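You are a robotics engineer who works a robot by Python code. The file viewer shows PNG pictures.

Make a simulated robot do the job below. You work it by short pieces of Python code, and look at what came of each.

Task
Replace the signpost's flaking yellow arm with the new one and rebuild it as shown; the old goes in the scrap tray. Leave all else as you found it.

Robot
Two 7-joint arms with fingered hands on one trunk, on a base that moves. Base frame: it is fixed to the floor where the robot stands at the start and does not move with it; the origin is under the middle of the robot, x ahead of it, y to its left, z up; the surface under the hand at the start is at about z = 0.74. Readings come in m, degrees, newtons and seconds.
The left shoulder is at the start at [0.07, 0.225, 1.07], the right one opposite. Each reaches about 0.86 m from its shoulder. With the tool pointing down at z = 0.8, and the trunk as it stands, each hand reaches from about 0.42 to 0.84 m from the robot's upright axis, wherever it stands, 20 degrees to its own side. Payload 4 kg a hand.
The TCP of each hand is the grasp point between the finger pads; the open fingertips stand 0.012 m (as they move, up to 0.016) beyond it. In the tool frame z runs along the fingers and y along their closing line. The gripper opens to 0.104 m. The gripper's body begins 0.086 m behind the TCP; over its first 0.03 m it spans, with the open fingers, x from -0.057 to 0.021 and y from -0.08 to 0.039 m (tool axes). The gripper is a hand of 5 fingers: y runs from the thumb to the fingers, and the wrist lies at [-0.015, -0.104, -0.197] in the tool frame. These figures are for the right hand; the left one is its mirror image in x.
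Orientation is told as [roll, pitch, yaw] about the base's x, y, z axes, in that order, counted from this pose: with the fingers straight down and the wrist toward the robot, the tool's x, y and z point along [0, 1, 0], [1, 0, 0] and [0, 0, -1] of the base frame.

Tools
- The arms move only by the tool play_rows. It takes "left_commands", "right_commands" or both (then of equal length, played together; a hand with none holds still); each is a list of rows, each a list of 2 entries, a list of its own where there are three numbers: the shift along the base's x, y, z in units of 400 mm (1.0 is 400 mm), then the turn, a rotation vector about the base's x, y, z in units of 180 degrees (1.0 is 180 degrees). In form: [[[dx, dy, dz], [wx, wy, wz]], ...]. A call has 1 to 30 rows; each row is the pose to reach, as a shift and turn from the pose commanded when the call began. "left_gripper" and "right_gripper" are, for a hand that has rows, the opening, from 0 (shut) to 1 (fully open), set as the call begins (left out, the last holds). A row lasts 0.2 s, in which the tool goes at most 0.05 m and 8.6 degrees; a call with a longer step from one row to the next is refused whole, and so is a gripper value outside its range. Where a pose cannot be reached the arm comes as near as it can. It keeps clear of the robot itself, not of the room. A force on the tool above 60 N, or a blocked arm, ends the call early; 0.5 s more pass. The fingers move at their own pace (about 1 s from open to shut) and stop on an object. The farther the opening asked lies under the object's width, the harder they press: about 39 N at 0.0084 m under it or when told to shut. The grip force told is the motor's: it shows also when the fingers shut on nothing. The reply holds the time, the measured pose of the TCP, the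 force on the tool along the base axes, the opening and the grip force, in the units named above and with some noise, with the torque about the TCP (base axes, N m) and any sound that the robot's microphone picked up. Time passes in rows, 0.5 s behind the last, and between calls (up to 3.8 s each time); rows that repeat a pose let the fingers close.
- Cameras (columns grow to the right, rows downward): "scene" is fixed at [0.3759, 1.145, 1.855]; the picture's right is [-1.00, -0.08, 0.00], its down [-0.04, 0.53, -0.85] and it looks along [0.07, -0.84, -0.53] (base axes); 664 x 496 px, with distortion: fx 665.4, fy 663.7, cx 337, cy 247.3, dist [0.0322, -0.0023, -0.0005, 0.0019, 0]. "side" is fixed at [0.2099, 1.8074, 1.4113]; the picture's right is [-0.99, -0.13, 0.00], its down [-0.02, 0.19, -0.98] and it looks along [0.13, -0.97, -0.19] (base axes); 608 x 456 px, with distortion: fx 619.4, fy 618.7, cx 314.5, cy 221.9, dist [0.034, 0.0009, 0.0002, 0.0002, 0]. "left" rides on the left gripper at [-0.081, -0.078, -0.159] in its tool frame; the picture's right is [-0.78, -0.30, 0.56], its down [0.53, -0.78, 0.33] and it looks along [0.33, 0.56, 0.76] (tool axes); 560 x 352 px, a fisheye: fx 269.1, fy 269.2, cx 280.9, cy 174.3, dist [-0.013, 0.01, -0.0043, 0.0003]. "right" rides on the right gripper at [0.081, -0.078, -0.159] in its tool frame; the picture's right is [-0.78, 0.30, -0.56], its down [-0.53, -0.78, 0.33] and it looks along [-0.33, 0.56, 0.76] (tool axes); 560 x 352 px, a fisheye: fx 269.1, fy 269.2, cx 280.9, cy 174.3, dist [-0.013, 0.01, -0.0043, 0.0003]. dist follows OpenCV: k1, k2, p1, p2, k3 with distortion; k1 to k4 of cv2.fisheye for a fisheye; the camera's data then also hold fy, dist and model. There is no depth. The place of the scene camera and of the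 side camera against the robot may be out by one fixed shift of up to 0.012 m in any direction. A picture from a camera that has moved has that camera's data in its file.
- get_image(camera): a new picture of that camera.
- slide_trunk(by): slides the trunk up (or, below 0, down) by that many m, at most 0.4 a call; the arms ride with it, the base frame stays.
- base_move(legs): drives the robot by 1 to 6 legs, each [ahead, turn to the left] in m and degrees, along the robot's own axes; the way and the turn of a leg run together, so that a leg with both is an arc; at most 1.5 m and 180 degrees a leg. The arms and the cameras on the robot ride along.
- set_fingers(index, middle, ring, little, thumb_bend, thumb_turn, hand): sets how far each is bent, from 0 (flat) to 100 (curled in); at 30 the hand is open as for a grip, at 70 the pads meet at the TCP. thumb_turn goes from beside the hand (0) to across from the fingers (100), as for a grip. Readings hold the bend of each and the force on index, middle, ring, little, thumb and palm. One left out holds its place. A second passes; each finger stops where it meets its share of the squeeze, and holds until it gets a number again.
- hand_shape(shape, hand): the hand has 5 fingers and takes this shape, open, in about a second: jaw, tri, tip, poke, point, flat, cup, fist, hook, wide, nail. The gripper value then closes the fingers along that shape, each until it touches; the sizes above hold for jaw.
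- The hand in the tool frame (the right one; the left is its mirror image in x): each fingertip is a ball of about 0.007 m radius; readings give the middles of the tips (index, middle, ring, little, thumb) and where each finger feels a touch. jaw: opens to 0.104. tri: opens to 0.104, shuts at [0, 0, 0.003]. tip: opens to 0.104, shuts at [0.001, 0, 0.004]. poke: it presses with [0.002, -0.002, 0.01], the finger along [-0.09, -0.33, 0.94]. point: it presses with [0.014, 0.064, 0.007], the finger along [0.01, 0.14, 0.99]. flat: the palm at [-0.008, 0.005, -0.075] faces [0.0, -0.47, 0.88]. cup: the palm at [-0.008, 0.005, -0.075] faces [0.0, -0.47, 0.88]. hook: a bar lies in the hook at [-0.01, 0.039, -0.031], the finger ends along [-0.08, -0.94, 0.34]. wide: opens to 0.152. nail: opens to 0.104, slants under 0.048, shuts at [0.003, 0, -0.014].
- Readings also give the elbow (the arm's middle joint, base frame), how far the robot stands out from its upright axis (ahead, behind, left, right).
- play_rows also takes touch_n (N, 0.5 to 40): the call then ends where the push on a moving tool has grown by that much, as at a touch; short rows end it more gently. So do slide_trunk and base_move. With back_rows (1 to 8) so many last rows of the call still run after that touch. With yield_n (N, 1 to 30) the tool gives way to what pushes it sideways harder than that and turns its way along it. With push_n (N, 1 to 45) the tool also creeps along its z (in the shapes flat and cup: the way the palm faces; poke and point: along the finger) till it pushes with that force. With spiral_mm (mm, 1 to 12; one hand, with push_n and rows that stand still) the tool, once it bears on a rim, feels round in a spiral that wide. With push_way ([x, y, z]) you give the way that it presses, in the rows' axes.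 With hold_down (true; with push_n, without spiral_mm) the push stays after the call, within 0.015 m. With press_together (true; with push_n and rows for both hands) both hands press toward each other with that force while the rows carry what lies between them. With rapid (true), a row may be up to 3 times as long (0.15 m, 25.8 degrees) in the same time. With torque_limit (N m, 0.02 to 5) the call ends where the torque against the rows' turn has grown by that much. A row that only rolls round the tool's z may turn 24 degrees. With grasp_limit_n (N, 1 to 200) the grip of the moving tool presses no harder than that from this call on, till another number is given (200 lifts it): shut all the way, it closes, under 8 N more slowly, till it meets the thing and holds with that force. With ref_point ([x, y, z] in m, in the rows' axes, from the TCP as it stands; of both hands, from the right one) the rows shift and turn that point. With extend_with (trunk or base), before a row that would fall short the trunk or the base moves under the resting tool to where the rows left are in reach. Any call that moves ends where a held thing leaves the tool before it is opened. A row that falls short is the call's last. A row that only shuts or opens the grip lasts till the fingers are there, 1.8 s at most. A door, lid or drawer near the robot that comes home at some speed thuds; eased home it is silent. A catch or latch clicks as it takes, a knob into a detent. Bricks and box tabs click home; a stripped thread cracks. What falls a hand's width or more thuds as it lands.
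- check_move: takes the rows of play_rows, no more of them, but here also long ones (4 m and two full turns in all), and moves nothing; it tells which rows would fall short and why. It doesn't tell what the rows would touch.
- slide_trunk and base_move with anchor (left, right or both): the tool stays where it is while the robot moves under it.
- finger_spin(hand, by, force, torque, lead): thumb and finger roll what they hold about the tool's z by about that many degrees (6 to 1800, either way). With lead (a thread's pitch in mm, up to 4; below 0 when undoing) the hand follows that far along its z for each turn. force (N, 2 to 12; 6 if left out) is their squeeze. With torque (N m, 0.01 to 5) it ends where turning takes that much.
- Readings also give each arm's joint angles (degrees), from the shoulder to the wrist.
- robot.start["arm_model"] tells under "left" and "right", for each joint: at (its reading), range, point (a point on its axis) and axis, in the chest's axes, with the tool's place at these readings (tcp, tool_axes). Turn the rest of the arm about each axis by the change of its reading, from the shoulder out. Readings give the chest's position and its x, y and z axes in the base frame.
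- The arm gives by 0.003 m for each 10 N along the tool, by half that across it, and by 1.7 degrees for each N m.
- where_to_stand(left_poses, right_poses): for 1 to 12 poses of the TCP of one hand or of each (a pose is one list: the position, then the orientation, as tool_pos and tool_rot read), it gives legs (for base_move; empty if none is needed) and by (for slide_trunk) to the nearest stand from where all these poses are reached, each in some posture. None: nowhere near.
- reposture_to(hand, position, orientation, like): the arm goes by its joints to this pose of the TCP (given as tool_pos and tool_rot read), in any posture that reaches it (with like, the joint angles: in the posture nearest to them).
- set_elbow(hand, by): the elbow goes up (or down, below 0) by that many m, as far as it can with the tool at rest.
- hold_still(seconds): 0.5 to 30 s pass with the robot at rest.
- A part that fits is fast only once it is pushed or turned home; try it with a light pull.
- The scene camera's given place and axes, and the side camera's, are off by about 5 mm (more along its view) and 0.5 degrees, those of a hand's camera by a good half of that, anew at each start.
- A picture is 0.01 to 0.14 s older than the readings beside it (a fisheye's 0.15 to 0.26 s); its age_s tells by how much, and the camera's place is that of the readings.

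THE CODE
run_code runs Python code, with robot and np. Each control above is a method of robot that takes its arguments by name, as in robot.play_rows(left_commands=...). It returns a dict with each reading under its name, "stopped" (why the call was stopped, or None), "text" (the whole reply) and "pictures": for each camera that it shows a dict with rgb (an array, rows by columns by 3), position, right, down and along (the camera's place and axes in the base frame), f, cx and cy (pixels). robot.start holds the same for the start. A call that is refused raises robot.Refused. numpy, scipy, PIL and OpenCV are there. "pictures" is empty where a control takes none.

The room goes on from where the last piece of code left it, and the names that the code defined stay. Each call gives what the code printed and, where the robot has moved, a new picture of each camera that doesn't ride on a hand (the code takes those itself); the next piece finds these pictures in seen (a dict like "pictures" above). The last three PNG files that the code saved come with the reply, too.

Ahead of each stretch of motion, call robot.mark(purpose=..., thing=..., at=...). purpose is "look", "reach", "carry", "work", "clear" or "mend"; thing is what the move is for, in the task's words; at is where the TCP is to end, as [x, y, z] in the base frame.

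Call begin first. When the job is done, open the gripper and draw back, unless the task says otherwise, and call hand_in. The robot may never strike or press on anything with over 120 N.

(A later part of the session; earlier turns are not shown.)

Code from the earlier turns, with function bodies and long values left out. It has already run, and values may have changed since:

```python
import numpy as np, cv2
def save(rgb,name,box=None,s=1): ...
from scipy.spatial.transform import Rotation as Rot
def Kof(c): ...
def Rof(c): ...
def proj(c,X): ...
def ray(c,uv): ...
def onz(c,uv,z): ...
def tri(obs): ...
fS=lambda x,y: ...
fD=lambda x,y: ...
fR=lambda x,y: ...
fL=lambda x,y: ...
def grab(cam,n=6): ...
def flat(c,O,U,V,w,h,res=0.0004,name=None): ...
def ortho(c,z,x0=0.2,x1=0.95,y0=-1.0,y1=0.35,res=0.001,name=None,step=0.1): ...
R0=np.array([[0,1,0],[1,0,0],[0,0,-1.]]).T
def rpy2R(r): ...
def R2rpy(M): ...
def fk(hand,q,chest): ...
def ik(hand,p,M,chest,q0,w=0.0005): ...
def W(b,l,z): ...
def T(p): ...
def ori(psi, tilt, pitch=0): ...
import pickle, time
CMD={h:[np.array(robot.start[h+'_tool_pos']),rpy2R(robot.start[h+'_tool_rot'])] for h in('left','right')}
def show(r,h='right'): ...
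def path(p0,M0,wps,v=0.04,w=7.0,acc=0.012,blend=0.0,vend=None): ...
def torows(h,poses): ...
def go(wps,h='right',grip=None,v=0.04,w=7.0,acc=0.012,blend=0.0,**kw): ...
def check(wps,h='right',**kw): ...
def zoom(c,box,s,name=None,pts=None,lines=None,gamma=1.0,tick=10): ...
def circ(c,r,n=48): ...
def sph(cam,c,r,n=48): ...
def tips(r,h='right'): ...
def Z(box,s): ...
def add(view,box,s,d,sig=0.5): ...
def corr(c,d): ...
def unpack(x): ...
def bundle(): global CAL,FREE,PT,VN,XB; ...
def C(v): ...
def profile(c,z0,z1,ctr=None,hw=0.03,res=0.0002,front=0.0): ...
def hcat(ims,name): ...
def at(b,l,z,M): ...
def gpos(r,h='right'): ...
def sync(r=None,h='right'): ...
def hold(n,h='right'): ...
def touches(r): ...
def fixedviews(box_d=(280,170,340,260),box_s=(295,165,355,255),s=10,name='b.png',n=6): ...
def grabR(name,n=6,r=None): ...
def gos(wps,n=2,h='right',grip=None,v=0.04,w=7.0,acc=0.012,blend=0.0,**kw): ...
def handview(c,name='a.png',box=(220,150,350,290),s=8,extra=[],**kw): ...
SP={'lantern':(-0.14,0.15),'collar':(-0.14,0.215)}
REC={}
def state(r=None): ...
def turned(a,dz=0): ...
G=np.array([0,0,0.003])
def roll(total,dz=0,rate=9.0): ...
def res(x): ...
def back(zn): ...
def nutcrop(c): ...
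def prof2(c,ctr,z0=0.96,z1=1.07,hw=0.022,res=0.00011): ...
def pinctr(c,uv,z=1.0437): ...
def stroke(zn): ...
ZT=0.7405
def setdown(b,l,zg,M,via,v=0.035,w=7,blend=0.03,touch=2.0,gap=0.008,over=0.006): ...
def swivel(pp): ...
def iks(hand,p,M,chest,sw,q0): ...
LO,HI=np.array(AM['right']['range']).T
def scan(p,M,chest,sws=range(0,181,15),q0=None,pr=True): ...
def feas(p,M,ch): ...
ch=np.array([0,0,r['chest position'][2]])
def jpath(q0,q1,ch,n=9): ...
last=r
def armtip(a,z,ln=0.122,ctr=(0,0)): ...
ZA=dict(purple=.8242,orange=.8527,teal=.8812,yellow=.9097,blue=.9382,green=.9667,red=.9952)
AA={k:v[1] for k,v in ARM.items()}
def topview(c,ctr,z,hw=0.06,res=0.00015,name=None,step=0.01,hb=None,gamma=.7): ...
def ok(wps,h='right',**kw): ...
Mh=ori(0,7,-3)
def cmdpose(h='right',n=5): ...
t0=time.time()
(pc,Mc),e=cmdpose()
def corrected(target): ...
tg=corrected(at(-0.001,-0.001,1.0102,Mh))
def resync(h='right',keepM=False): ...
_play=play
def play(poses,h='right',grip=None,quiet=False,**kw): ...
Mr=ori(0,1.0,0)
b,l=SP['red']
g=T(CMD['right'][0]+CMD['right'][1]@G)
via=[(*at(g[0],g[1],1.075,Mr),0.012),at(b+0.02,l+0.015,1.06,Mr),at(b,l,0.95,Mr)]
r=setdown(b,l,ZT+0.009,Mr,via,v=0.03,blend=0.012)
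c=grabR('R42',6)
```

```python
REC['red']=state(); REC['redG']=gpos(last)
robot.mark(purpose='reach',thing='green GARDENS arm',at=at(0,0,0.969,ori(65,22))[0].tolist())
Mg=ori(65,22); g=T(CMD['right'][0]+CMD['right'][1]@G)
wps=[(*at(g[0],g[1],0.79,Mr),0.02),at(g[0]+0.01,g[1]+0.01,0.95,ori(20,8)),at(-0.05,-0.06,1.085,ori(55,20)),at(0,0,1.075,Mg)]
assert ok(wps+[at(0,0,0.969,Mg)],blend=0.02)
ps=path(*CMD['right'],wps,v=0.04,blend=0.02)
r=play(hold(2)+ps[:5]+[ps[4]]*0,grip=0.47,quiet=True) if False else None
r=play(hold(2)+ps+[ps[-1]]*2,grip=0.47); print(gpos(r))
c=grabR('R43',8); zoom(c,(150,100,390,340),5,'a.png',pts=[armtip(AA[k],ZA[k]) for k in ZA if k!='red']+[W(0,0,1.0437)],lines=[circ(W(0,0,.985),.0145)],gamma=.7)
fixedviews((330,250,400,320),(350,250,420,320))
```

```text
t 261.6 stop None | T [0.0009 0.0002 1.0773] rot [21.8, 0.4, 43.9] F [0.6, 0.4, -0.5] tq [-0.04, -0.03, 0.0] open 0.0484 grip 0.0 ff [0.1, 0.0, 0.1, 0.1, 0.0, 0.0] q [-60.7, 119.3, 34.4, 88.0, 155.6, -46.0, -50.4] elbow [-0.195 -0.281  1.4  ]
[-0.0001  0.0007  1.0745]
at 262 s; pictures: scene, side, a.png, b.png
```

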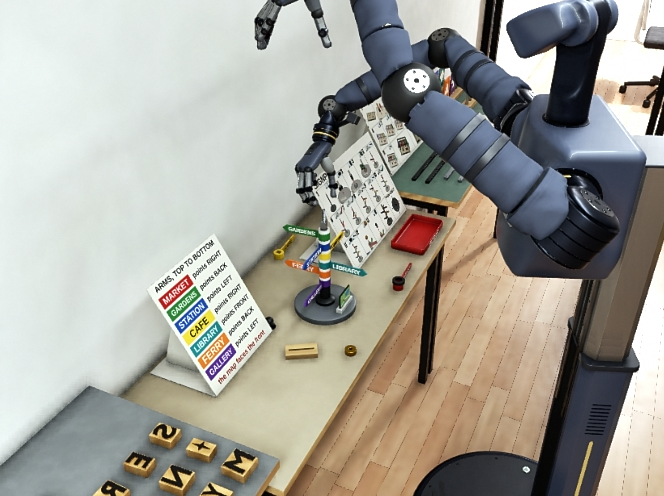

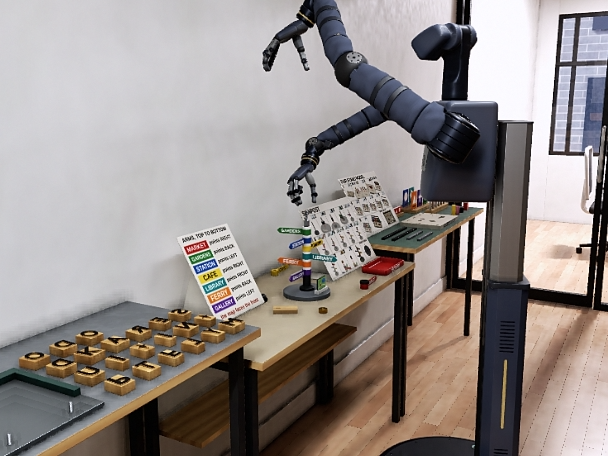

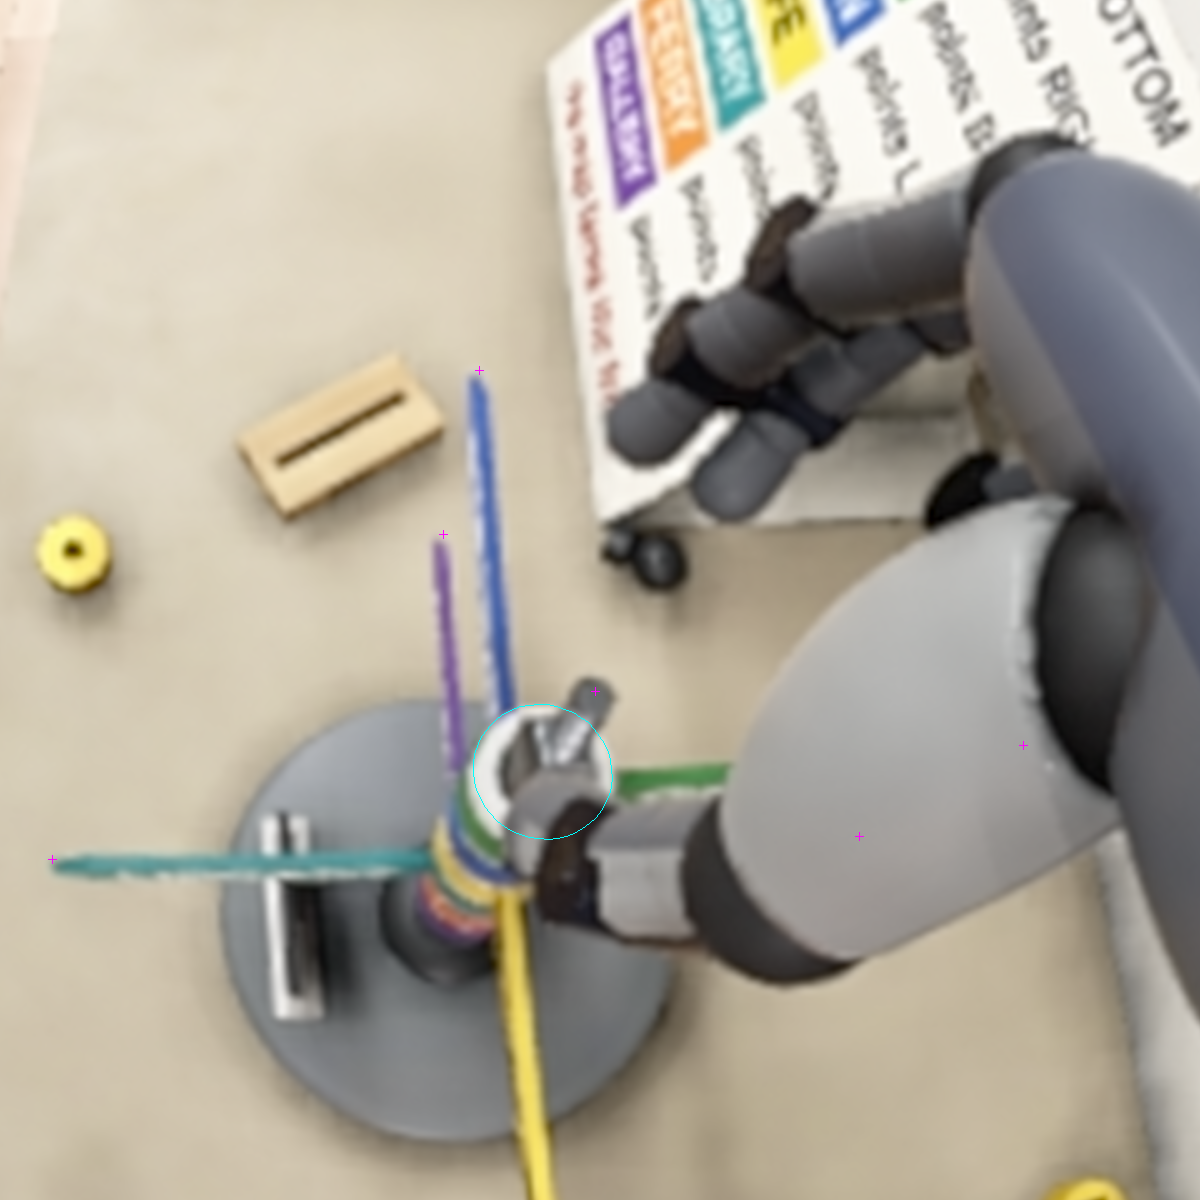

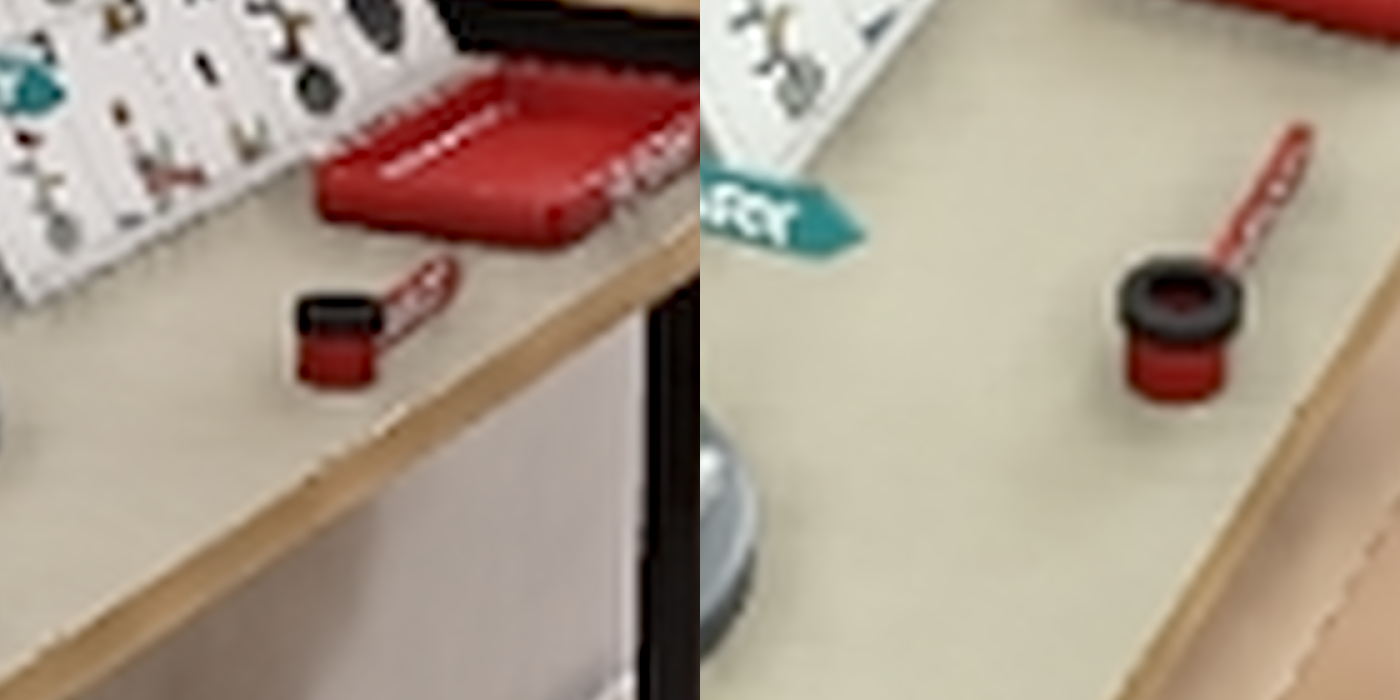

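```python
def okq(wps,**kw):
    ps=path(*CMD['right'],wps,**kw); ps=ps[::max(1,int(np.ceil(len(ps)/29)))]+[ps[-1]]
    return robot.check_move(right_commands=torows('right',ps))['text'].split('\n')[0][:200]
for nm,(b,l,psi) in dict(A=(-0.075,0.33,65),B=(-0.075,0.33,30),C=(-0.15,0.28,45),D=(-0.09,-0.17,0),E=(-0.1,0.3,10)).items():
    Ml=ori(psi,22)
    print(nm,okq([at(0,0,.969,Mg),at(0,0,1.075,Mg),at(b,l,1.04,Ml),at(b,l,.752,Ml)],blend=.01))
qn=np.array(last['right_joint angles']); print(swivel(fk('right',qn,ch)[2]))
for nm,(p,M) in dict(top=at(0,0,1.075,Mg),grip=at(0,0,.969,Mg),lay=at(-0.075,0.33,.752,Mg),lay30=at(-0.075,0.33,.752,ori(30,22)),topm=at(0,0,1.075,ori(-60,22)),gripm=at(0,0,.969,ori(-60,22)),laym=at(-0.075,0.33,.752,ori(-45,22))).items():
    print(nm)
    for sw,(q,e,m) in scan(p,M,ch,range(-120,1,20)).items(): print('  ',sw,q.round(),round(e,3),round(m))
```

```text
A right hand would fall short: row 3, 4, 5, 12, 13, 14, 15, 16, 17, 18, 19, 20, 21, 22, 23, 24, 25 (row 3: joint 1, 5 at its end (1 is at the shoulder); short by 0.023 m and 0.0 degrees; another posture
B right hand would fall short: row 3, 4, 5, 12, 13, 14, 15, 16, 17, 18, 19, 20, 21, 22, 23, 24, 25 (row 3: joint 1, 5 at its end (1 is at the shoulder); short by 0.023 m and 0.0 degrees; another posture
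C right hand would fall short: row 3, 4, 5, 13, 14, 15, 16, 17, 18, 19, 20, 21, 22, 23, 24, 25 (row 3: joint 1, 5 at its end (1 is at the shoulder); short by 0.02 m and 0.0 degrees; another posture of t
D right hand would fall short: row 3, 4, 5 (row 3: joint 1, 5 at its end (1 is at the shoulder); short by 0.021 m and 0.0 degrees; another posture of the arm reaches the last pose; with extend_with the 
E right hand would fall short: row 3, 4, 5, 11, 12, 13, 14, 15, 16, 17, 18, 19, 20, 21, 22, 23, 24 (row 3: joint 1, 5 at its end (1 is at the shoulder); short by 0.025 m and 0.0 degrees; another posture
-121.39011478414574
top
   -120 [ 117.   62. -143.   87.  154.  -47.  -50.] 0.0 4
   -100 [  90.   69. -103.   87.  131.  -55.  -36.] 0.0 33
   -80 [ 55.  67. -56.  87. 113. -67. -27.] 0.0 48
   -60 [ 37.  56. -25.  87.  98. -81. -23.] 0.0 34
   -40 [ 31.  43.  -6.  87.  83. -95. -23.] 0.0 20
   -20 [  32.   30.    9.   87.   69. -109.  -27.] 0.0 6
   0 [  36.   17.   22.   87.   51. -121.  -35.] 0.0 -6
grip
   -120 [  92.   60. -127.   80.  153.  -42.  -59.] 0.0 11
   -100 [ 66.  64. -89.  80. 128. -50. -44.] 0.0 36
   -80 [ 41.  60. -51.  80. 109. -62. -37.] 0.0 53
   -60 [ 28.  50. -24.  80.  93. -75. -34.] 0.0 40
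   -40 [ 24.  38.  -6.  80.  78. -88. -35.] 0.0 27
   -20 [  24.   26.   10.   80.   63. -100.  -40.] 0.0 15
   0 [  28.   14.   24.   80.   45. -111.  -48.] 0.0 4
lay
   -120 [  58.    1. -127.   28.  178.  -27.  -65.] 0.0 -14
   -100 [  54.    3. -108.   28.  149.  -29.  -55.] 0.0 15
   -80 [ 50.   4. -88.  28. 124. -32. -48.] 0.0 26
   -60 [ 45.   3. -68.  28. 102. -37. -45.] 0.0 26
   -40 [ 41.   0. -49.  28.  82. -42. -44.] 0.0 23
   -20 [ 38.  -3. -30.  28.  64. -46. -47.] 0.0 20
   0 [ 37.  -8. -10.  28.  47. -50. -50.] 0.0 15
lay30
   -120 [  64.    6. -132.   57.   -2.  -17.  144.] 0.0 15
   -100 [  56.   11. -113.   57.   12.  -18.  111.] 0.0 34
   -80 [ 47.  13. -94.  57.  21. -21.  83.] 0.0 36
   -60 [ 37.  12. -74.  57.  25. -25.  60.] 0.0 35
   -40 [ 29.   8. -54.  57.  25. -29.  40.] 0.0 31
   -20 [ 23.   2. -36.  57.  22. -33.  23.] 0.0 25
   0 [ 18.  -6. -18.  57.  18. -36.   7.] 0.0 17
topm
   -120 [ 116.   47. -138.  122.   56.  -84.  167.] 0.0 5
   -100 [  93.   57. -108.  122.   47.  -98.  156.] 0.0 16
   -80 [  62.   57.  -71.  122.   35. -110.  142.] 0.0 5
   -60 [  39.   47.  -42.  122.   18. -118.  125.] 0.0 -3
   -40 [  26.   33.  -24.  122.   -1. -121.  104.] 0.0 -6
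   -20 [  21.   17.  -11.  122.  -20. -118.   84.] 0.0 -3
   0 [  19.   -0.    0.  122.  -35. -109.   67.] 0.0 6
gripm
   -120 [  97.   45. -135.  114.   43.  -82.  174.] 0.0 -2
   -100 [  75.   53. -107.  114.   34.  -92.  161.] 0.0 11
   -80 [  48.   53.  -73.  114.   22. -100.  145.] 0.0 15
   -60 [  27.   45.  -45.  114.    8. -105.  128.] 0.0 10
   -40 [  15.   32.  -26.  114.   -7. -105.  111.] 0.0 10
   -20 [   9.   16.  -12.  114.  -21. -101.   94.] 0.0 14
   0 [  7.  -0.   0. 114. -33. -93.  78.] 0.0 22
laym
   -120 [  58.  -19. -142.   36.   57.  -64.  166.] 0.0 4
   -100 [  54.  -15. -124.   36.   40.  -69.  162.] 0.0 8
   -80 [  48.  -13. -106.   36.   23.  -72.  156.] 0.0 10
   -60 [ 42. -12. -88.  36.   6. -74. 149.] 0.0 11
   -40 [ 36. -13. -70.  36. -12. -73. 143.] 0.0 10
   -20 [ 31. -16. -53.  36. -29. -71. 137.] 0.0 7
   0 [ 26. -20. -35.  36. -46. -67. 131.] 0.0 3
at 262 s; pictures: scene, side
```

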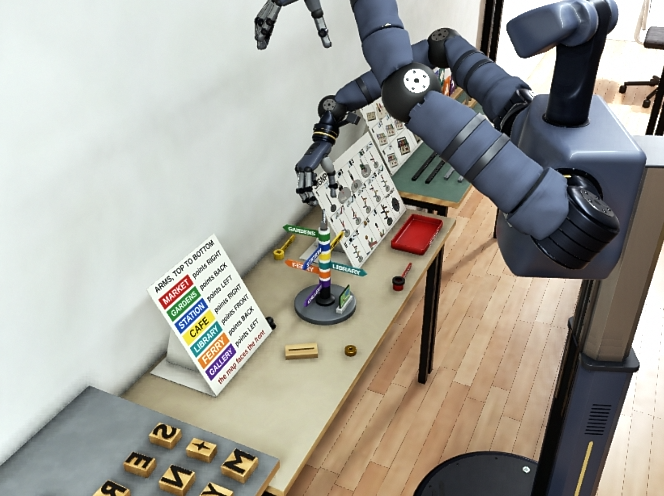

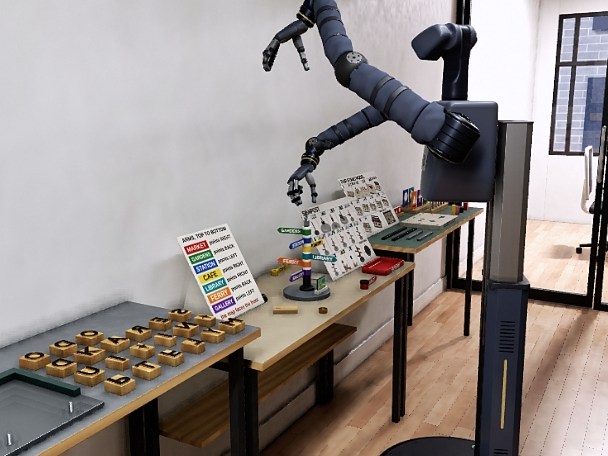

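```python
def jac(q,ch):
    p,M,pp=fk('right',q,ch); J=np.zeros((6,7))
    for i in range(7):
        d=q.copy(); d[i]+=0.01; p2,M2,_=fk('right',d,ch); J[:3,i]=(p2-p)/np.radians(.01); J[3:,i]=Rot.from_matrix(M2@M.T).as_rotvec()/np.radians(.01)
    return p,M,J
def simik(q,poses,ch,Wt=np.ones(7)):
    q=np.array(q,float); out=[]
    for P_,M_ in poses:
        for it in range(4):
            p,M,J=jac(q,ch); e=np.r_[P_-p,Rot.from_matrix(M_@M.T).as_rotvec()]
            Jw=J/Wt; q=q+np.degrees((Jw.T@np.linalg.solve(Jw@Jw.T+1e-5*np.eye(6),e))/Wt)*(0.5 if it<2 else 1)
        out.append(q.copy())
    return np.array(out)
Q=simik([-32.3,20.1,13.2,101,14.6,-36.7,18.7],ps,ch); print(Q[::3].round(),Q[-1].round())
for z,sw in((1.075,-50),(1.075,-65),(1.1,-50)):
    pt_,Mt=at(0,0,z,Mg); q1,e=iks('right',pt_,Mt,ch,sw,np.array([34,50,-15,87,90,-88,-23.])); print(z,sw,q1.round()); jpath(qn,q1,ch,11)
```

```text
[[-33.  20.  14. 103.  15. -38.  19.]
 [-38.  28.  17. 115.  24. -45.  18.]
 [-49.  46.  31. 125.  55. -49.  11.]
 [-39.  67.  31. 118.  85. -54.  -3.]
 [-38. 109.  14. 101. 147. -40. -43.]
 [-60. 121.  31.  87. 160. -45. -54.]] [-60. 121.  31.  87. 160. -45. -54.]
1.075 -50 [ 33.  50. -14.  87.  90. -88. -23.]
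0.0 [0.    0.001 1.081] tilt 22 yaw 44 elbow [-0.2  -0.28  1.4 ] wrist [ 0.04 -0.13  1.26]
0.1 [ 0.009 -0.057  1.104] tilt 19 yaw 40 elbow [-0.23 -0.31  1.4 ] wrist [ 0.03 -0.18  1.29]
0.2 [ 0.008 -0.106  1.116] tilt 18 yaw 37 elbow [-0.26 -0.34  1.39] wrist [ 0.02 -0.23  1.3 ]
0.3 [ 0.001 -0.142  1.117] tilt 18 yaw 34 elbow [-0.29 -0.36  1.37] wrist [ 0.   -0.27  1.3 ]
0.4 [-0.008 -0.163  1.109] tilt 19 yaw 32 elbow [-0.3  -0.37  1.34] wrist [-0.01 -0.29  1.29]
0.5 [-0.016 -0.169  1.095] tilt 20 yaw 31 elbow [-0.31 -0.38  1.3 ] wrist [-0.01 -0.3   1.28]
0.6 [-0.02  -0.158  1.08 ] tilt 22 yaw 31 elbow [-0.32 -0.37  1.26] wrist [-0.01 -0.3   1.26]
0.7 [-0.02  -0.134  1.067] tilt 24 yaw 33 elbow [-0.31 -0.36  1.22] wrist [-0.01 -0.27  1.24]
0.8 [-0.015 -0.097  1.061] tilt 25 yaw 36 elbow [-0.29 -0.33  1.19] wrist [ 0.01 -0.24  1.23]
0.9 [-0.008 -0.051  1.064] tilt 24 yaw 40 elbow [-0.26 -0.3   1.17] wrist [ 0.02 -0.19  1.24]
1.0 [ 0.001 -0.     1.078] tilt 22 yaw 44 elbow [-0.23 -0.26  1.16] wrist [ 0.04 -0.13  1.26]
1.075 -65 [ 40.  59. -31.  87. 101. -77. -24.]
0.0 [0.    0.001 1.081] tilt 22 yaw 44 elbow [-0.2  -0.28  1.4 ] wrist [ 0.04 -0.13  1.26]
0.1 [ 0.011 -0.056  1.102] tilt 19 yaw 40 elbow [-0.23 -0.31  1.41] wrist [ 0.03 -0.18  1.29]
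0.2 [ 0.012 -0.104  1.113] tilt 18 yaw 36 elbow [-0.26 -0.34  1.4 ] wrist [ 0.02 -0.23  1.3 ]
0.3 [ 0.006 -0.139  1.115] tilt 18 yaw 32 elbow [-0.28 -0.36  1.38] wrist [ 0.01 -0.26  1.3 ]
0.4 [-0.003 -0.16   1.108] tilt 19 yaw 30 elbow [-0.3  -0.37  1.35] wrist [-0.01 -0.29  1.29]
0.5 [-0.01  -0.164  1.096] tilt 21 yaw 29 elbow [-0.31 -0.38  1.32] wrist [-0.01 -0.3   1.28]
0.6 [-0.014 -0.153  1.082] tilt 23 yaw 29 elbow [-0.31 -0.37  1.29] wrist [-0.01 -0.29  1.26]
0.7 [-0.014 -0.128  1.07 ] tilt 24 yaw 31 elbow [-0.3  -0.36  1.26] wrist [-0.   -0.27  1.24]
0.8 [-0.011 -0.092  1.064] tilt 25 yaw 35 elbow [-0.28 -0.34  1.23] wrist [ 0.01 -0.23  1.24]
0.9 [-0.006 -0.048  1.066] tilt 24 yaw 39 elbow [-0.26 -0.32  1.21] wrist [ 0.02 -0.19  1.24]
1.0 [ 0.001 -0.     1.078] tilt 22 yaw 44 elbow [-0.23 -0.29  1.2 ] wrist [ 0.04 -0.13  1.26]
1.1 -50 [ 36.  51. -15.  88.  92. -90. -20.]
0.0 [0.    0.001 1.081] tilt 22 yaw 44 elbow [-0.2  -0.28  1.4 ] wrist [ 0.04 -0.13  1.26]
0.1 [ 0.009 -0.056  1.106] tilt 19 yaw 40 elbow [-0.23 -0.31  1.4 ] wrist [ 0.03 -0.18  1.29]
0.2 [ 0.008 -0.103  1.12 ] tilt 18 yaw 37 elbow [-0.26 -0.34  1.39] wrist [ 0.02 -0.23  1.3 ]
0.3 [ 0.    -0.138  1.123] tilt 18 yaw 34 elbow [-0.28 -0.36  1.37] wrist [ 0.   -0.27  1.31]
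0.4 [-0.009 -0.159  1.118] tilt 19 yaw 32 elbow [-0.3  -0.37  1.34] wrist [-0.01 -0.29  1.3 ]
0.5 [-0.017 -0.163  1.107] tilt 21 yaw 31 elbow [-0.31 -0.38  1.3 ] wrist [-0.01 -0.3   1.29]
0.6 [-0.02  -0.153  1.094] tilt 23 yaw 32 elbow [-0.31 -0.37  1.27] wrist [-0.01 -0.29  1.27]
0.7 [-0.02  -0.129  1.084] tilt 24 yaw 33 elbow [-0.3  -0.36  1.23] wrist [-0.   -0.27  1.26]
0.8 [-0.015 -0.093  1.081] tilt 25 yaw 36 elbow [-0.28 -0.33  1.2 ] wrist [ 0.01 -0.24  1.25]
0.9 [-0.007 -0.049  1.086] tilt 24 yaw 40 elbow [-0.26 -0.3   1.18] wrist [ 0.02 -0.19  1.26]
1.0 [ 0.001 -0.     1.103] tilt 22 yaw 44 elbow [-0.22 -0.26  1.17] wrist [ 0.04 -0.13  1.28]
at 262 s; pictures: none, as the robot has not moved
```

```python
def repost(pose,sw,q0,grip=None):
    global last
    q1,e=iks('right',*pose,ch,sw,np.array(q0,float))
    r=robot.reposture_to(hand='right',position=pose[0].tolist(),orientation=R2rpy(pose[1]).tolist(),like=q1.tolist()); last=r; show(r)
    CMD['right']=[pose[0].copy(),pose[1].copy()]; resync(keepM=True); return r
def plan(wps,q=None,start=None,**kw):
    q=np.array(last['right_joint angles']) if q is None else q
    ps=path(*(start or CMD['right']),wps,**kw); Q=simik(q,ps,ch); m=np.minimum(Q-LO,HI-Q).min(0)
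    err=max(np.linalg.norm(fk('right',qq,ch)[0]-p[0]) for qq,p in zip(Q,ps))
    print('rows',len(ps),'margin',m.round(),'q2max',Q[:,1].max().round(),'end',Q[-1].round(),'maxstep',np.abs(np.diff(np.r_[[q],Q],axis=0)).max().round(),'err',round(err,4),'sw',round(swivel(fk('right',Q[-1],ch)[2])))
    return Q
robot.mark(purpose='reach',thing='green GARDENS arm',at=at(0,0,0.969,Mg)[0].tolist())
r=repost(at(0,0,1.09,Mg),-50,[34,50,-15,87,90,-88,-23])
SP['green']=(-0.075,0.33); b,l=SP['green']; MgL=ori(45,22)
Q=plan([at(0,0,.969,Mg),at(0,0,1.075,Mg),at(b,l,1.04,MgL),at(b,l,.752,MgL)],blend=.01)
assert ok([at(0,0,.969,Mg)])
r=gos([at(0,0,0.969,Mg)],v=0.018,acc=0.008,n=2); print(gpos(r),r['right_fingertips'])
c=grabR('R44',8); handview(c,'a.png',box=(220,130,360,290),s=7,pts=[W(0,0,1.0437)],extra=[circ(W(0,0,.985),.0145)]);
fixedviews((280,180,340,250),(295,175,355,245))
```

```text
t 263.8 stop stopped (left hand): the arm was blocked (arm near the robot's body); the commanded pose is now the measured one | T [-0.0068 -0.1583  1.1133] rot [19.1, 0.2, 32.0] F [0.9, 0.0, -0.1] tq [-0.02, 0.03, -0.03] open 0.0482 grip 0.0 ff [0.0, 0.0, 0.1, 0.0, 0.0, 0.0] q [-23.9, 92.0, 16.4, 88.2, 130.0, -63.1, -38.7] elbow [-0.301 -0.372  1.334]
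rows 27 margin [-53. -26.  93.  44. -22.  49. 103.] q2max 173.0 end [-119.  173.   54.   49.  163.    0.  -38.] maxstep 23.0 err 0.0 sw -116
right hand would fall short: row 6, 7, 8, 9 (row 6: joint 1, 5 at its end (1 is at the shoulder); short by 0.004 m and 0.0 degrees; another posture of the arm reaches the last pose; with extend_with the robot looks for a place from which the rows are in reach)
right fingertips at the last pose, as now bent (base frame): [[0.537, -0.289, 0.969], [0.546, -0.302, 0.964], [0.532, -0.352, 1.015], [0.538, -0.363, 1.017], [0.487, -0.33, 0.968]]
Traceback (most recent call last):
  File "code66", line 17, in <module>
    assert ok([at(0,0,.969,Mg)])
           ~~^^^^^^^^^^^^^^^^^^^
AssertionError
at 264 s; pictures: scene, side
```

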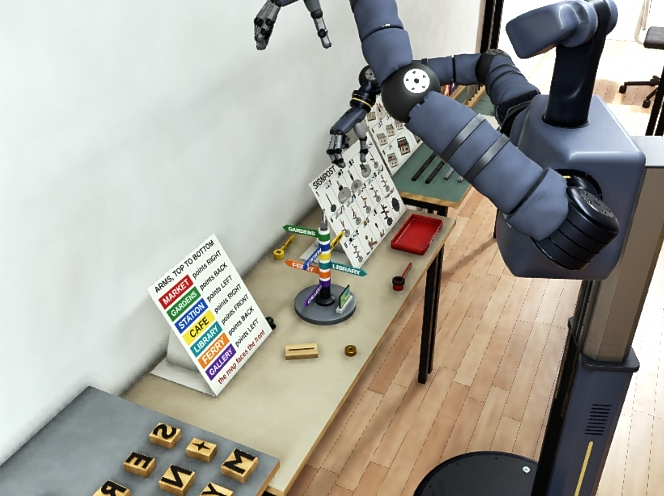

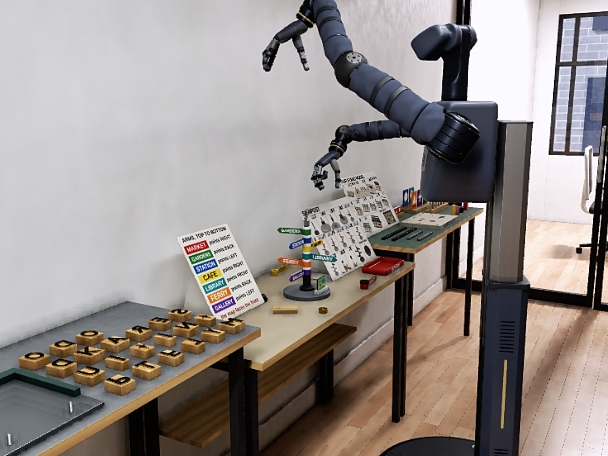

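```python
print(last['text'])
ql=np.array(last['left_joint angles'])
def simik_h(h,q,poses,ch):
    q=np.array(q,float); out=[]
    for P_,M_ in poses:
        for it in range(4):
            p,M,_=fk(h,q,ch); J=np.zeros((6,7))
            for i in range(7):
                d=q.copy(); d[i]+=0.01; p2,M2,_=fk(h,d,ch); J[:3,i]=(p2-p)/np.radians(.01); J[3:,i]=Rot.from_matrix(M2@M.T).as_rotvec()/np.radians(.01)
            e=np.r_[P_-p,Rot.from_matrix(M_@M.T).as_rotvec()]
            q=q+np.degrees(J.T@np.linalg.solve(J@J.T+1e-5*np.eye(6),e))*(0.5 if it<2 else 1)
        out.append(q.copy())
    return np.array(out)
pl=np.array(last['left_tool_pos']); Ml_=rpy2R(last['left_tool_rot'])
for tgt in ([0.56,0.05,1.45],[0.55,0.1,1.40],[0.5,0.3,1.35]):
    Q=simik_h('left',ql,path(pl,Ml_,[(np.array(tgt),Ml_)]),ch); print(tgt,Q[-1].round(),fk('left',Q[-1],ch)[2][3])
```

```text
t: 263.8
left_tool_pos: [0.5399, -0.1029, 1.5165]
left_tool_rot: [0.0, -0.1, 0.0]
left_force: [0.1, -0.5, -0.7]
left_wrist_torque: [0.01, 0.03, -0.02]
left_opening: 0.1037
left_finger_force: 0.0
left_shape: jaw
left_bend: [30.0, 30.0, 30.0, 30.0, 30.0, 97.0]
left_finger forces: [0.0, 0.0, 0.0, 0.1, 0.0, 0.0]
left_fingertips: [[-0.0045, 0.0579, 0.0032], [0.011, 0.0595, 0.0042], [0.0285, 0.0604, -0.0008], [0.0424, 0.0568, -0.0195], [0.0011, -0.0591, 0.0013]]
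left_joint angles: [120.8, -18.8, -42.1, 38.3, 44.1, -113.1, 44.7]
left_elbow: [0.3279, 0.1041, 1.4958]
right_tool_pos: [0.4485, -0.4596, 1.1133]
right_tool_rot: [19.1, 0.2, 32.0]
right_force: [0.9, 0.0, -0.1]
right_wrist_torque: [-0.02, 0.03, -0.03]
right_opening: 0.0482
right_finger_force: 0.0
right_shape: tri
right_bend: [51.0, 51.0, 95.0, 96.0, 51.0, 100.0]
right_finger forces: [0.0, 0.0, 0.1, 0.0, 0.0, 0.0]
right_fingertips: [[0.0078, 0.0304, 0.0045], [-0.0092, 0.0315, 0.0046], [-0.0249, -0.0073, -0.0559], [-0.0363, -0.0079, -0.0614], [0.0002, -0.0329, 0.0033]]
right_joint angles: [-23.9, 92.0, 16.4, 88.2, 130.0, -63.1, -38.7]
right_elbow: [0.0974, -0.554, 1.3337]
trunk travel left (down, up): [-0.822, 0.118]
robot x, y, heading: [0.0044, -0.0007, -0.1]
stands out: [0.617, 0.27, 0.308, 0.641]
chest position: [0.0008, 0.001, 1.3271]
chest axes: [[1.0, 0.0002, -0.0009], [-0.0002, 1.0, -0.0009], [0.0009, 0.0009, 1.0]]
stops so far: 1
stopped (left hand): the arm was blocked (arm near the robot's body); the commanded pose is now the measured one
[0.56, 0.05, 1.45] [ 100.    6.  -40.   78.   46. -123.   46.] [0.3915 0.247  1.4035]
[0.55, 0.1, 1.4] [  91.   15.  -38.   92.   48. -124.   47.] [0.3919 0.2968 1.3509]
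[0.5, 0.3, 1.35] [  73.   42.  -19.  110.   58. -124.   33.] [0.3124 0.4433 1.2766]
at 264 s; pictures: none, as the robot has not moved
```

```python
tl=np.array([0.36,0.42,1.0]); ql1,e=ik('left',tl,R0,ch,np.array([-10,25,0,110,10,-60,10.])); print(ql1.round(),e)
for s in np.linspace(0,1,9):
    p,M,pp=fk('left',ql+(ql1-ql)*s,ch); print(round(s,2),p.round(3),'elbow',pp[3].round(2),'wrist',pp[5].round(2),'dev',np.linalg.norm(np.cross(p-pl,(tl-pl)/np.linalg.norm(tl-pl))).round(3))
sync(h='left')
for tgt in ([0.36,0.42,1.0],):
    wl=[(np.array([0.52,0.12,1.36]),rpy2R([0,-15,0])),(np.array(tgt),R0)]
    Q=simik_h('left',ql,path(pl,Ml_,wl,blend=.05),ch); print(Q[::2].round())
    print(ok(wl,h='left',blend=.05))
```

```text
[-26.  34.  34. 129.  47. -78.  -1.] 6.757822825190626e-06
0.0 [ 0.539 -0.103  1.521] elbow [0.33 0.11 1.5 ] wrist [ 0.43 -0.09  1.72] dev 0.003
0.12 [ 0.586 -0.087  1.438] elbow [0.38 0.14 1.42] wrist [ 0.52 -0.02  1.64] dev 0.075
0.25 [ 0.622 -0.047  1.352] elbow [0.4  0.18 1.32] wrist [0.58 0.07 1.54] dev 0.14
0.38 [0.64  0.017 1.257] elbow [0.38 0.23 1.21] wrist [0.6  0.16 1.42] dev 0.19
0.5 [0.632 0.101 1.158] elbow [0.32 0.27 1.12] wrist [0.57 0.25 1.31] dev 0.215
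0.62 [0.589 0.197 1.069] elbow [0.24 0.31 1.06] wrist [0.51 0.33 1.23] dev 0.204
0.75 [0.518 0.291 1.008] elbow [0.15 0.35 1.03] wrist [0.42 0.4  1.18] dev 0.155
0.88 [0.434 0.37  0.986] elbow [0.05 0.38 1.04] wrist [0.33 0.43 1.17] dev 0.08
1.0 [0.36 0.42 1.  ] elbow [-0.03  0.42  1.08] wrist [0.26 0.43 1.2 ] dev 0.0
[[ 117.  -16.  -43.   47.   44. -115.   47.]
 [ 106.   -6.  -43.   70.   43. -121.   52.]
 [  96.    5.  -42.   93.   43. -124.   55.]
 [  87.   17.  -40.  110.   43. -123.   54.]
 [  76.   28.  -36.  122.   43. -121.   54.]
 [  64.   38.  -31.  132.   46. -117.   53.]
 [  47.   50.  -22.  139.   49. -107.   51.]
 [  21.   64.   -8.  142.   50.  -91.   48.]
 [ -15.   65.   18.  141.   49.  -77.   40.]
 [ -32.   54.   30.  136.   48.  -70.   24.]
 [ -38.   50.   33.  131.   49.  -64.   15.]]
True
at 264 s; pictures: scene, side
```

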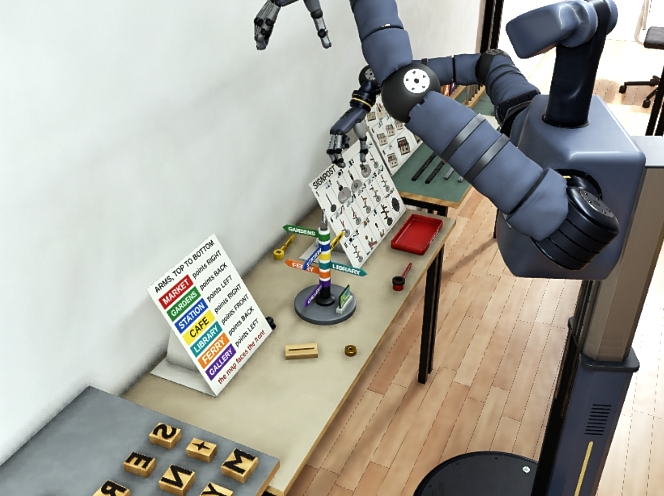

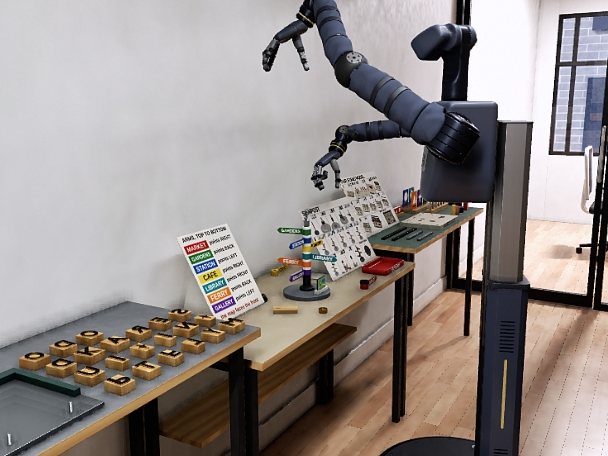

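```python
wl=[(np.array([0.54,0.12,1.33]),rpy2R([0,-15,0])),(np.array([0.46,0.33,1.05]),R0),(np.array([0.28,0.42,0.9]),R0)]
assert ok(wl,h='left',blend=.05)
robot.mark(purpose='mend',thing='idle left arm: away from the body',at=[0.28,0.42,0.9])
r=go(wl,h='left',v=0.046,blend=.05)
assert not r['stopped']
ch=np.array([0,0,r['chest position'][2]])
qn=np.array(last['right_joint angles']); q1,e=iks('right',*at(0,0,1.09,Mg),ch,-50,np.array([34,50,-15,87,90,-88,-23.])); jpath(qn,q1,ch,6)
robot.mark(purpose='reach',thing='green GARDENS arm',at=at(0,0,0.969,Mg)[0].tolist())
r=repost(at(0,0,1.09,Mg),-50,[34,50,-15,87,90,-88,-23])
Q=plan([at(0,0,.969,Mg),at(0,0,1.075,Mg),at(b,l,1.04,MgL),at(b,l,.752,MgL)],blend=.01)
assert ok([at(0,0,.969,Mg)]) and not r['stopped']
r=gos([at(0,0,0.969,Mg)],v=0.018,acc=0.008,n=2); print(gpos(r),r['right_fingertips'])
c=grabR('R44',8); handview(c,'a.png',box=(220,130,360,290),s=7,pts=[W(0,0,1.0437)],extra=[circ(W(0,0,.985),.0145)]);
fixedviews((280,180,340,250),(295,175,355,245))
```

```text
t 268.8 stop None | T [-0.4815  0.6009  0.9015] rot [0.0, -0.1, -0.2] F [0.3, 0.3, -0.2] tq [-0.01, 0.0, 0.01] open 0.1037 grip 0.1 ff [0.0, 0.0, 0.0, 0.0, 0.0, 0.1] q [53.0, 101.1, -114.9, 126.0, -19.3, -26.4, 102.5] elbow [-0.761  0.635  1.343]
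0.0 [-0.008 -0.158  1.115] tilt 19 yaw 32 elbow [-0.3  -0.37  1.33] wrist [-0.01 -0.29  1.3 ]
0.2 [-0.017 -0.165  1.1  ] tilt 21 yaw 31 elbow [-0.32 -0.38  1.29] wrist [-0.01 -0.3   1.28]
0.4 [-0.02  -0.148  1.084] tilt 23 yaw 32 elbow [-0.31 -0.37  1.25] wrist [-0.01 -0.29  1.26]
0.6 [-0.017 -0.112  1.073] tilt 25 yaw 34 elbow [-0.29 -0.34  1.21] wrist [ 0.   -0.25  1.24]
0.8 [-0.009 -0.06   1.075] tilt 25 yaw 39 elbow [-0.26 -0.31  1.18] wrist [ 0.02 -0.2   1.25]
1.0 [ 0.001 -0.     1.093] tilt 22 yaw 44 elbow [-0.23 -0.26  1.16] wrist [ 0.04 -0.13  1.27]
t 271.7 stop None | T [0.0005 0.0005 1.0929] rot [22.1, 0.0, 43.6] F [-0.8, 0.3, 0.7] tq [0.0, -0.02, 0.03] open 0.0482 grip 0.1 ff [0.0, 0.0, 0.1, 0.0, 0.0, 0.1] q [35.0, 50.9, -14.8, 88.4, 91.5, -89.1, -20.5] elbow [-0.227 -0.26   1.165]
rows 24 margin [ 92.  29. 100.  43.  73.  27. 139.] q2max 51.0 end [ 31.   6. -47.  50.  52. -32.  -1.] maxstep 8.0 err 0.0 sw -36
t 274.0 stop None | T [0.002  0.0001 0.971 ] rot [22.1, 0.0, 43.6] F [0.2, 0.3, 0.3] tq [-0.02, -0.02, 0.01] open 0.0482 grip 0.0 ff [0.0, 0.0, 0.0, 0.1, 0.0, 0.0] q [25.7, 45.9, -16.6, 80.1, 87.2, -79.5, -33.4] elbow [-0.251 -0.251  1.125]
[0.001  0.0006 0.9682] [[0.0078, 0.0304, 0.0045], [-0.0092, 0.0315, 0.0046], [-0.0249, -0.0073, -0.0559], [-0.0363, -0.0079, -0.0614], [0.0002, -0.0329, 0.0033]]
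at 274 s; pictures: scene, side, a.png, b.png
```

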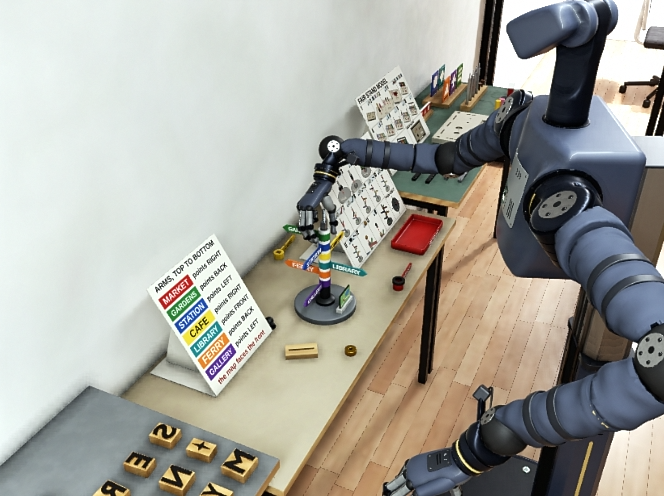

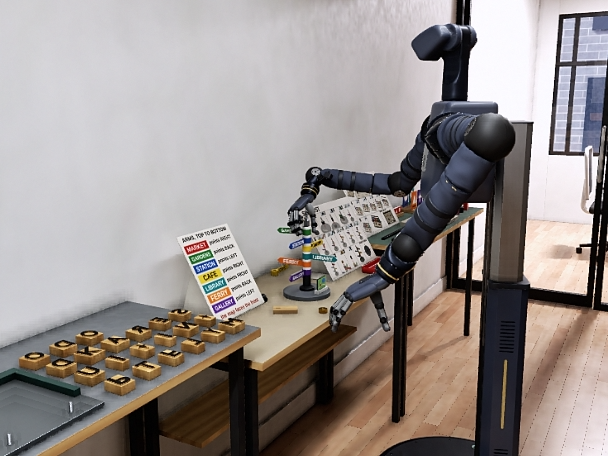

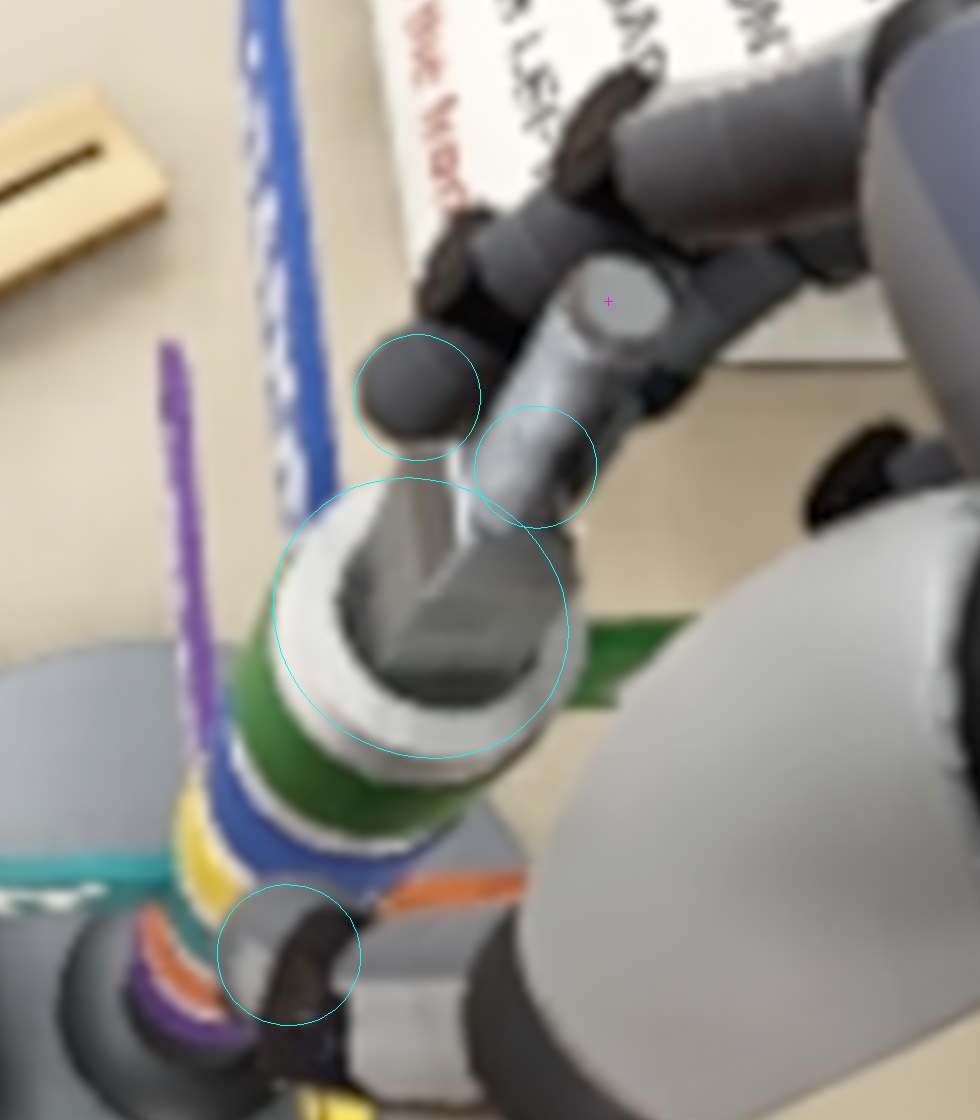

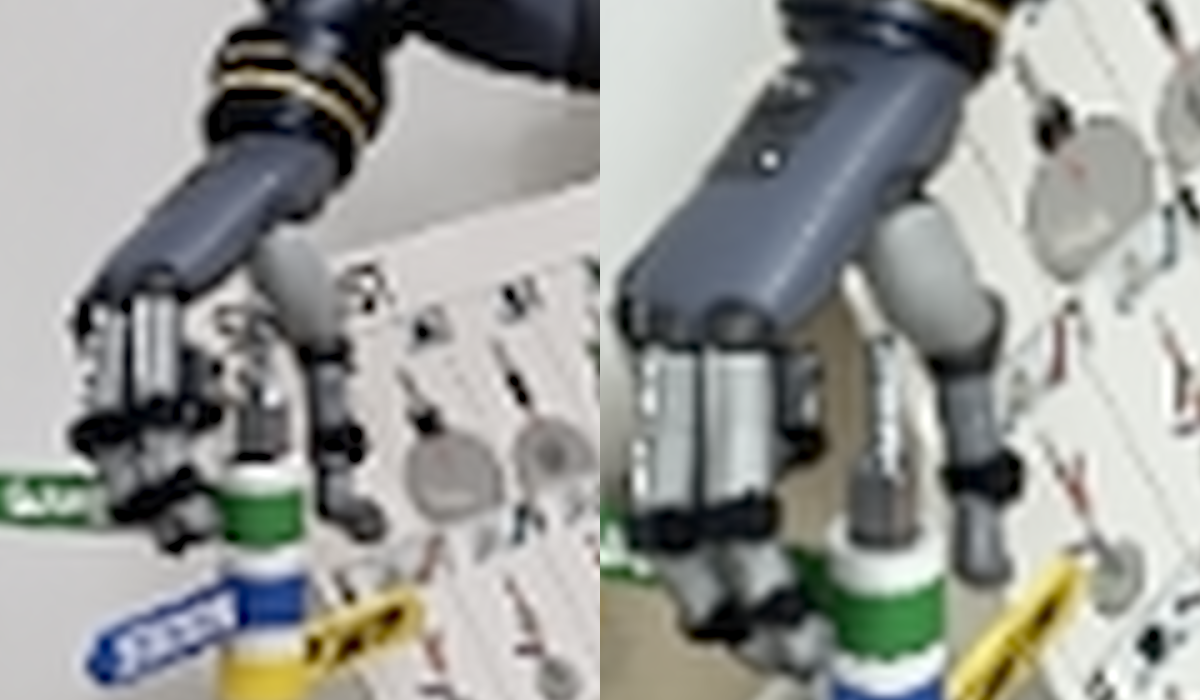

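```python
O=W(0.0006,0,0)
p0,M0=CMD['right']
r=play([(p0+[0,0,0.0008],M0)]*6,grip=0.0,grasp_limit_n=15); touches(r); print(gpos(r),r['right_fingertips'],r.get('right_mean force'))
REC['green_post']=state()
c=grabR('R45',6); handview(c,'a.png',box=(220,130,360,290),s=7,pts=[W(0,0,1.0437)])
robot.mark(purpose='carry',thing='green GARDENS arm with its spacer',at=at(b,l,0.753,MgL)[0].tolist())
p0,M0=CMD['right']
r=gos([(p0+[0,0,0.10],M0)],v=0.005,acc=0.004,touch_n=4,n=1); print(gpos(r)); touches(r)
c=grabR('R46',6); handview(c,'b.png',box=(220,130,360,290),s=7,pts=[W(0,0,1.0437)])
fixedviews((270,160,340,250),(285,155,355,245),s=8,name='c.png')
```

```text
t 276.3 stop None | T [ 0.001  -0.0003  0.9716] rot [22.1, 0.1, 43.6] F [0.0, 0.3, -0.2] tq [-0.04, 0.0, -0.02] open 0.0225 grip 10.4 ff [6.6, 4.5, 0.1, 0.0, 10.1, 0.0] q [25.7, 46.0, -16.5, 80.3, 87.2, -79.6, -33.2] elbow [-0.252 -0.251  1.125]
right_touch [[0.0064, 0.0118, 0.0042], [-0.0063, 0.0133, 0.0057], None, None, [-0.0003, -0.0157, 0.0028]]
[0.     0.0001 0.9688] [[0.0095, 0.0157, 0.0042], [-0.0097, 0.0174, 0.004], [-0.0248, -0.007, -0.0623], [-0.0354, -0.0082, -0.0684], [-0.0004, -0.0224, 0.003]] [0.23, 0.86, 0.07]
t 281.0 stop None | T [ 0.0004 -0.0001  1.0714] rot [21.9, 0.0, 44.2] F [0.0, -0.3, -0.3] tq [-0.01, 0.04, 0.03] open 0.0212 grip 12.7 ff [8.1, 5.1, 0.1, 0.0, 12.8, 0.1] q [32.9, 50.0, -14.7, 87.3, 90.6, -87.7, -23.1] elbow [-0.228 -0.262  1.159]
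[-0.0006  0.0004  1.0686]
right_touch [[0.0071, 0.0117, 0.0044], [-0.0068, 0.0128, 0.0045], None, None, [0.0, -0.0168, 0.0031]]
at 281 s; pictures: scene, side, a.png, b.png, c.png
```

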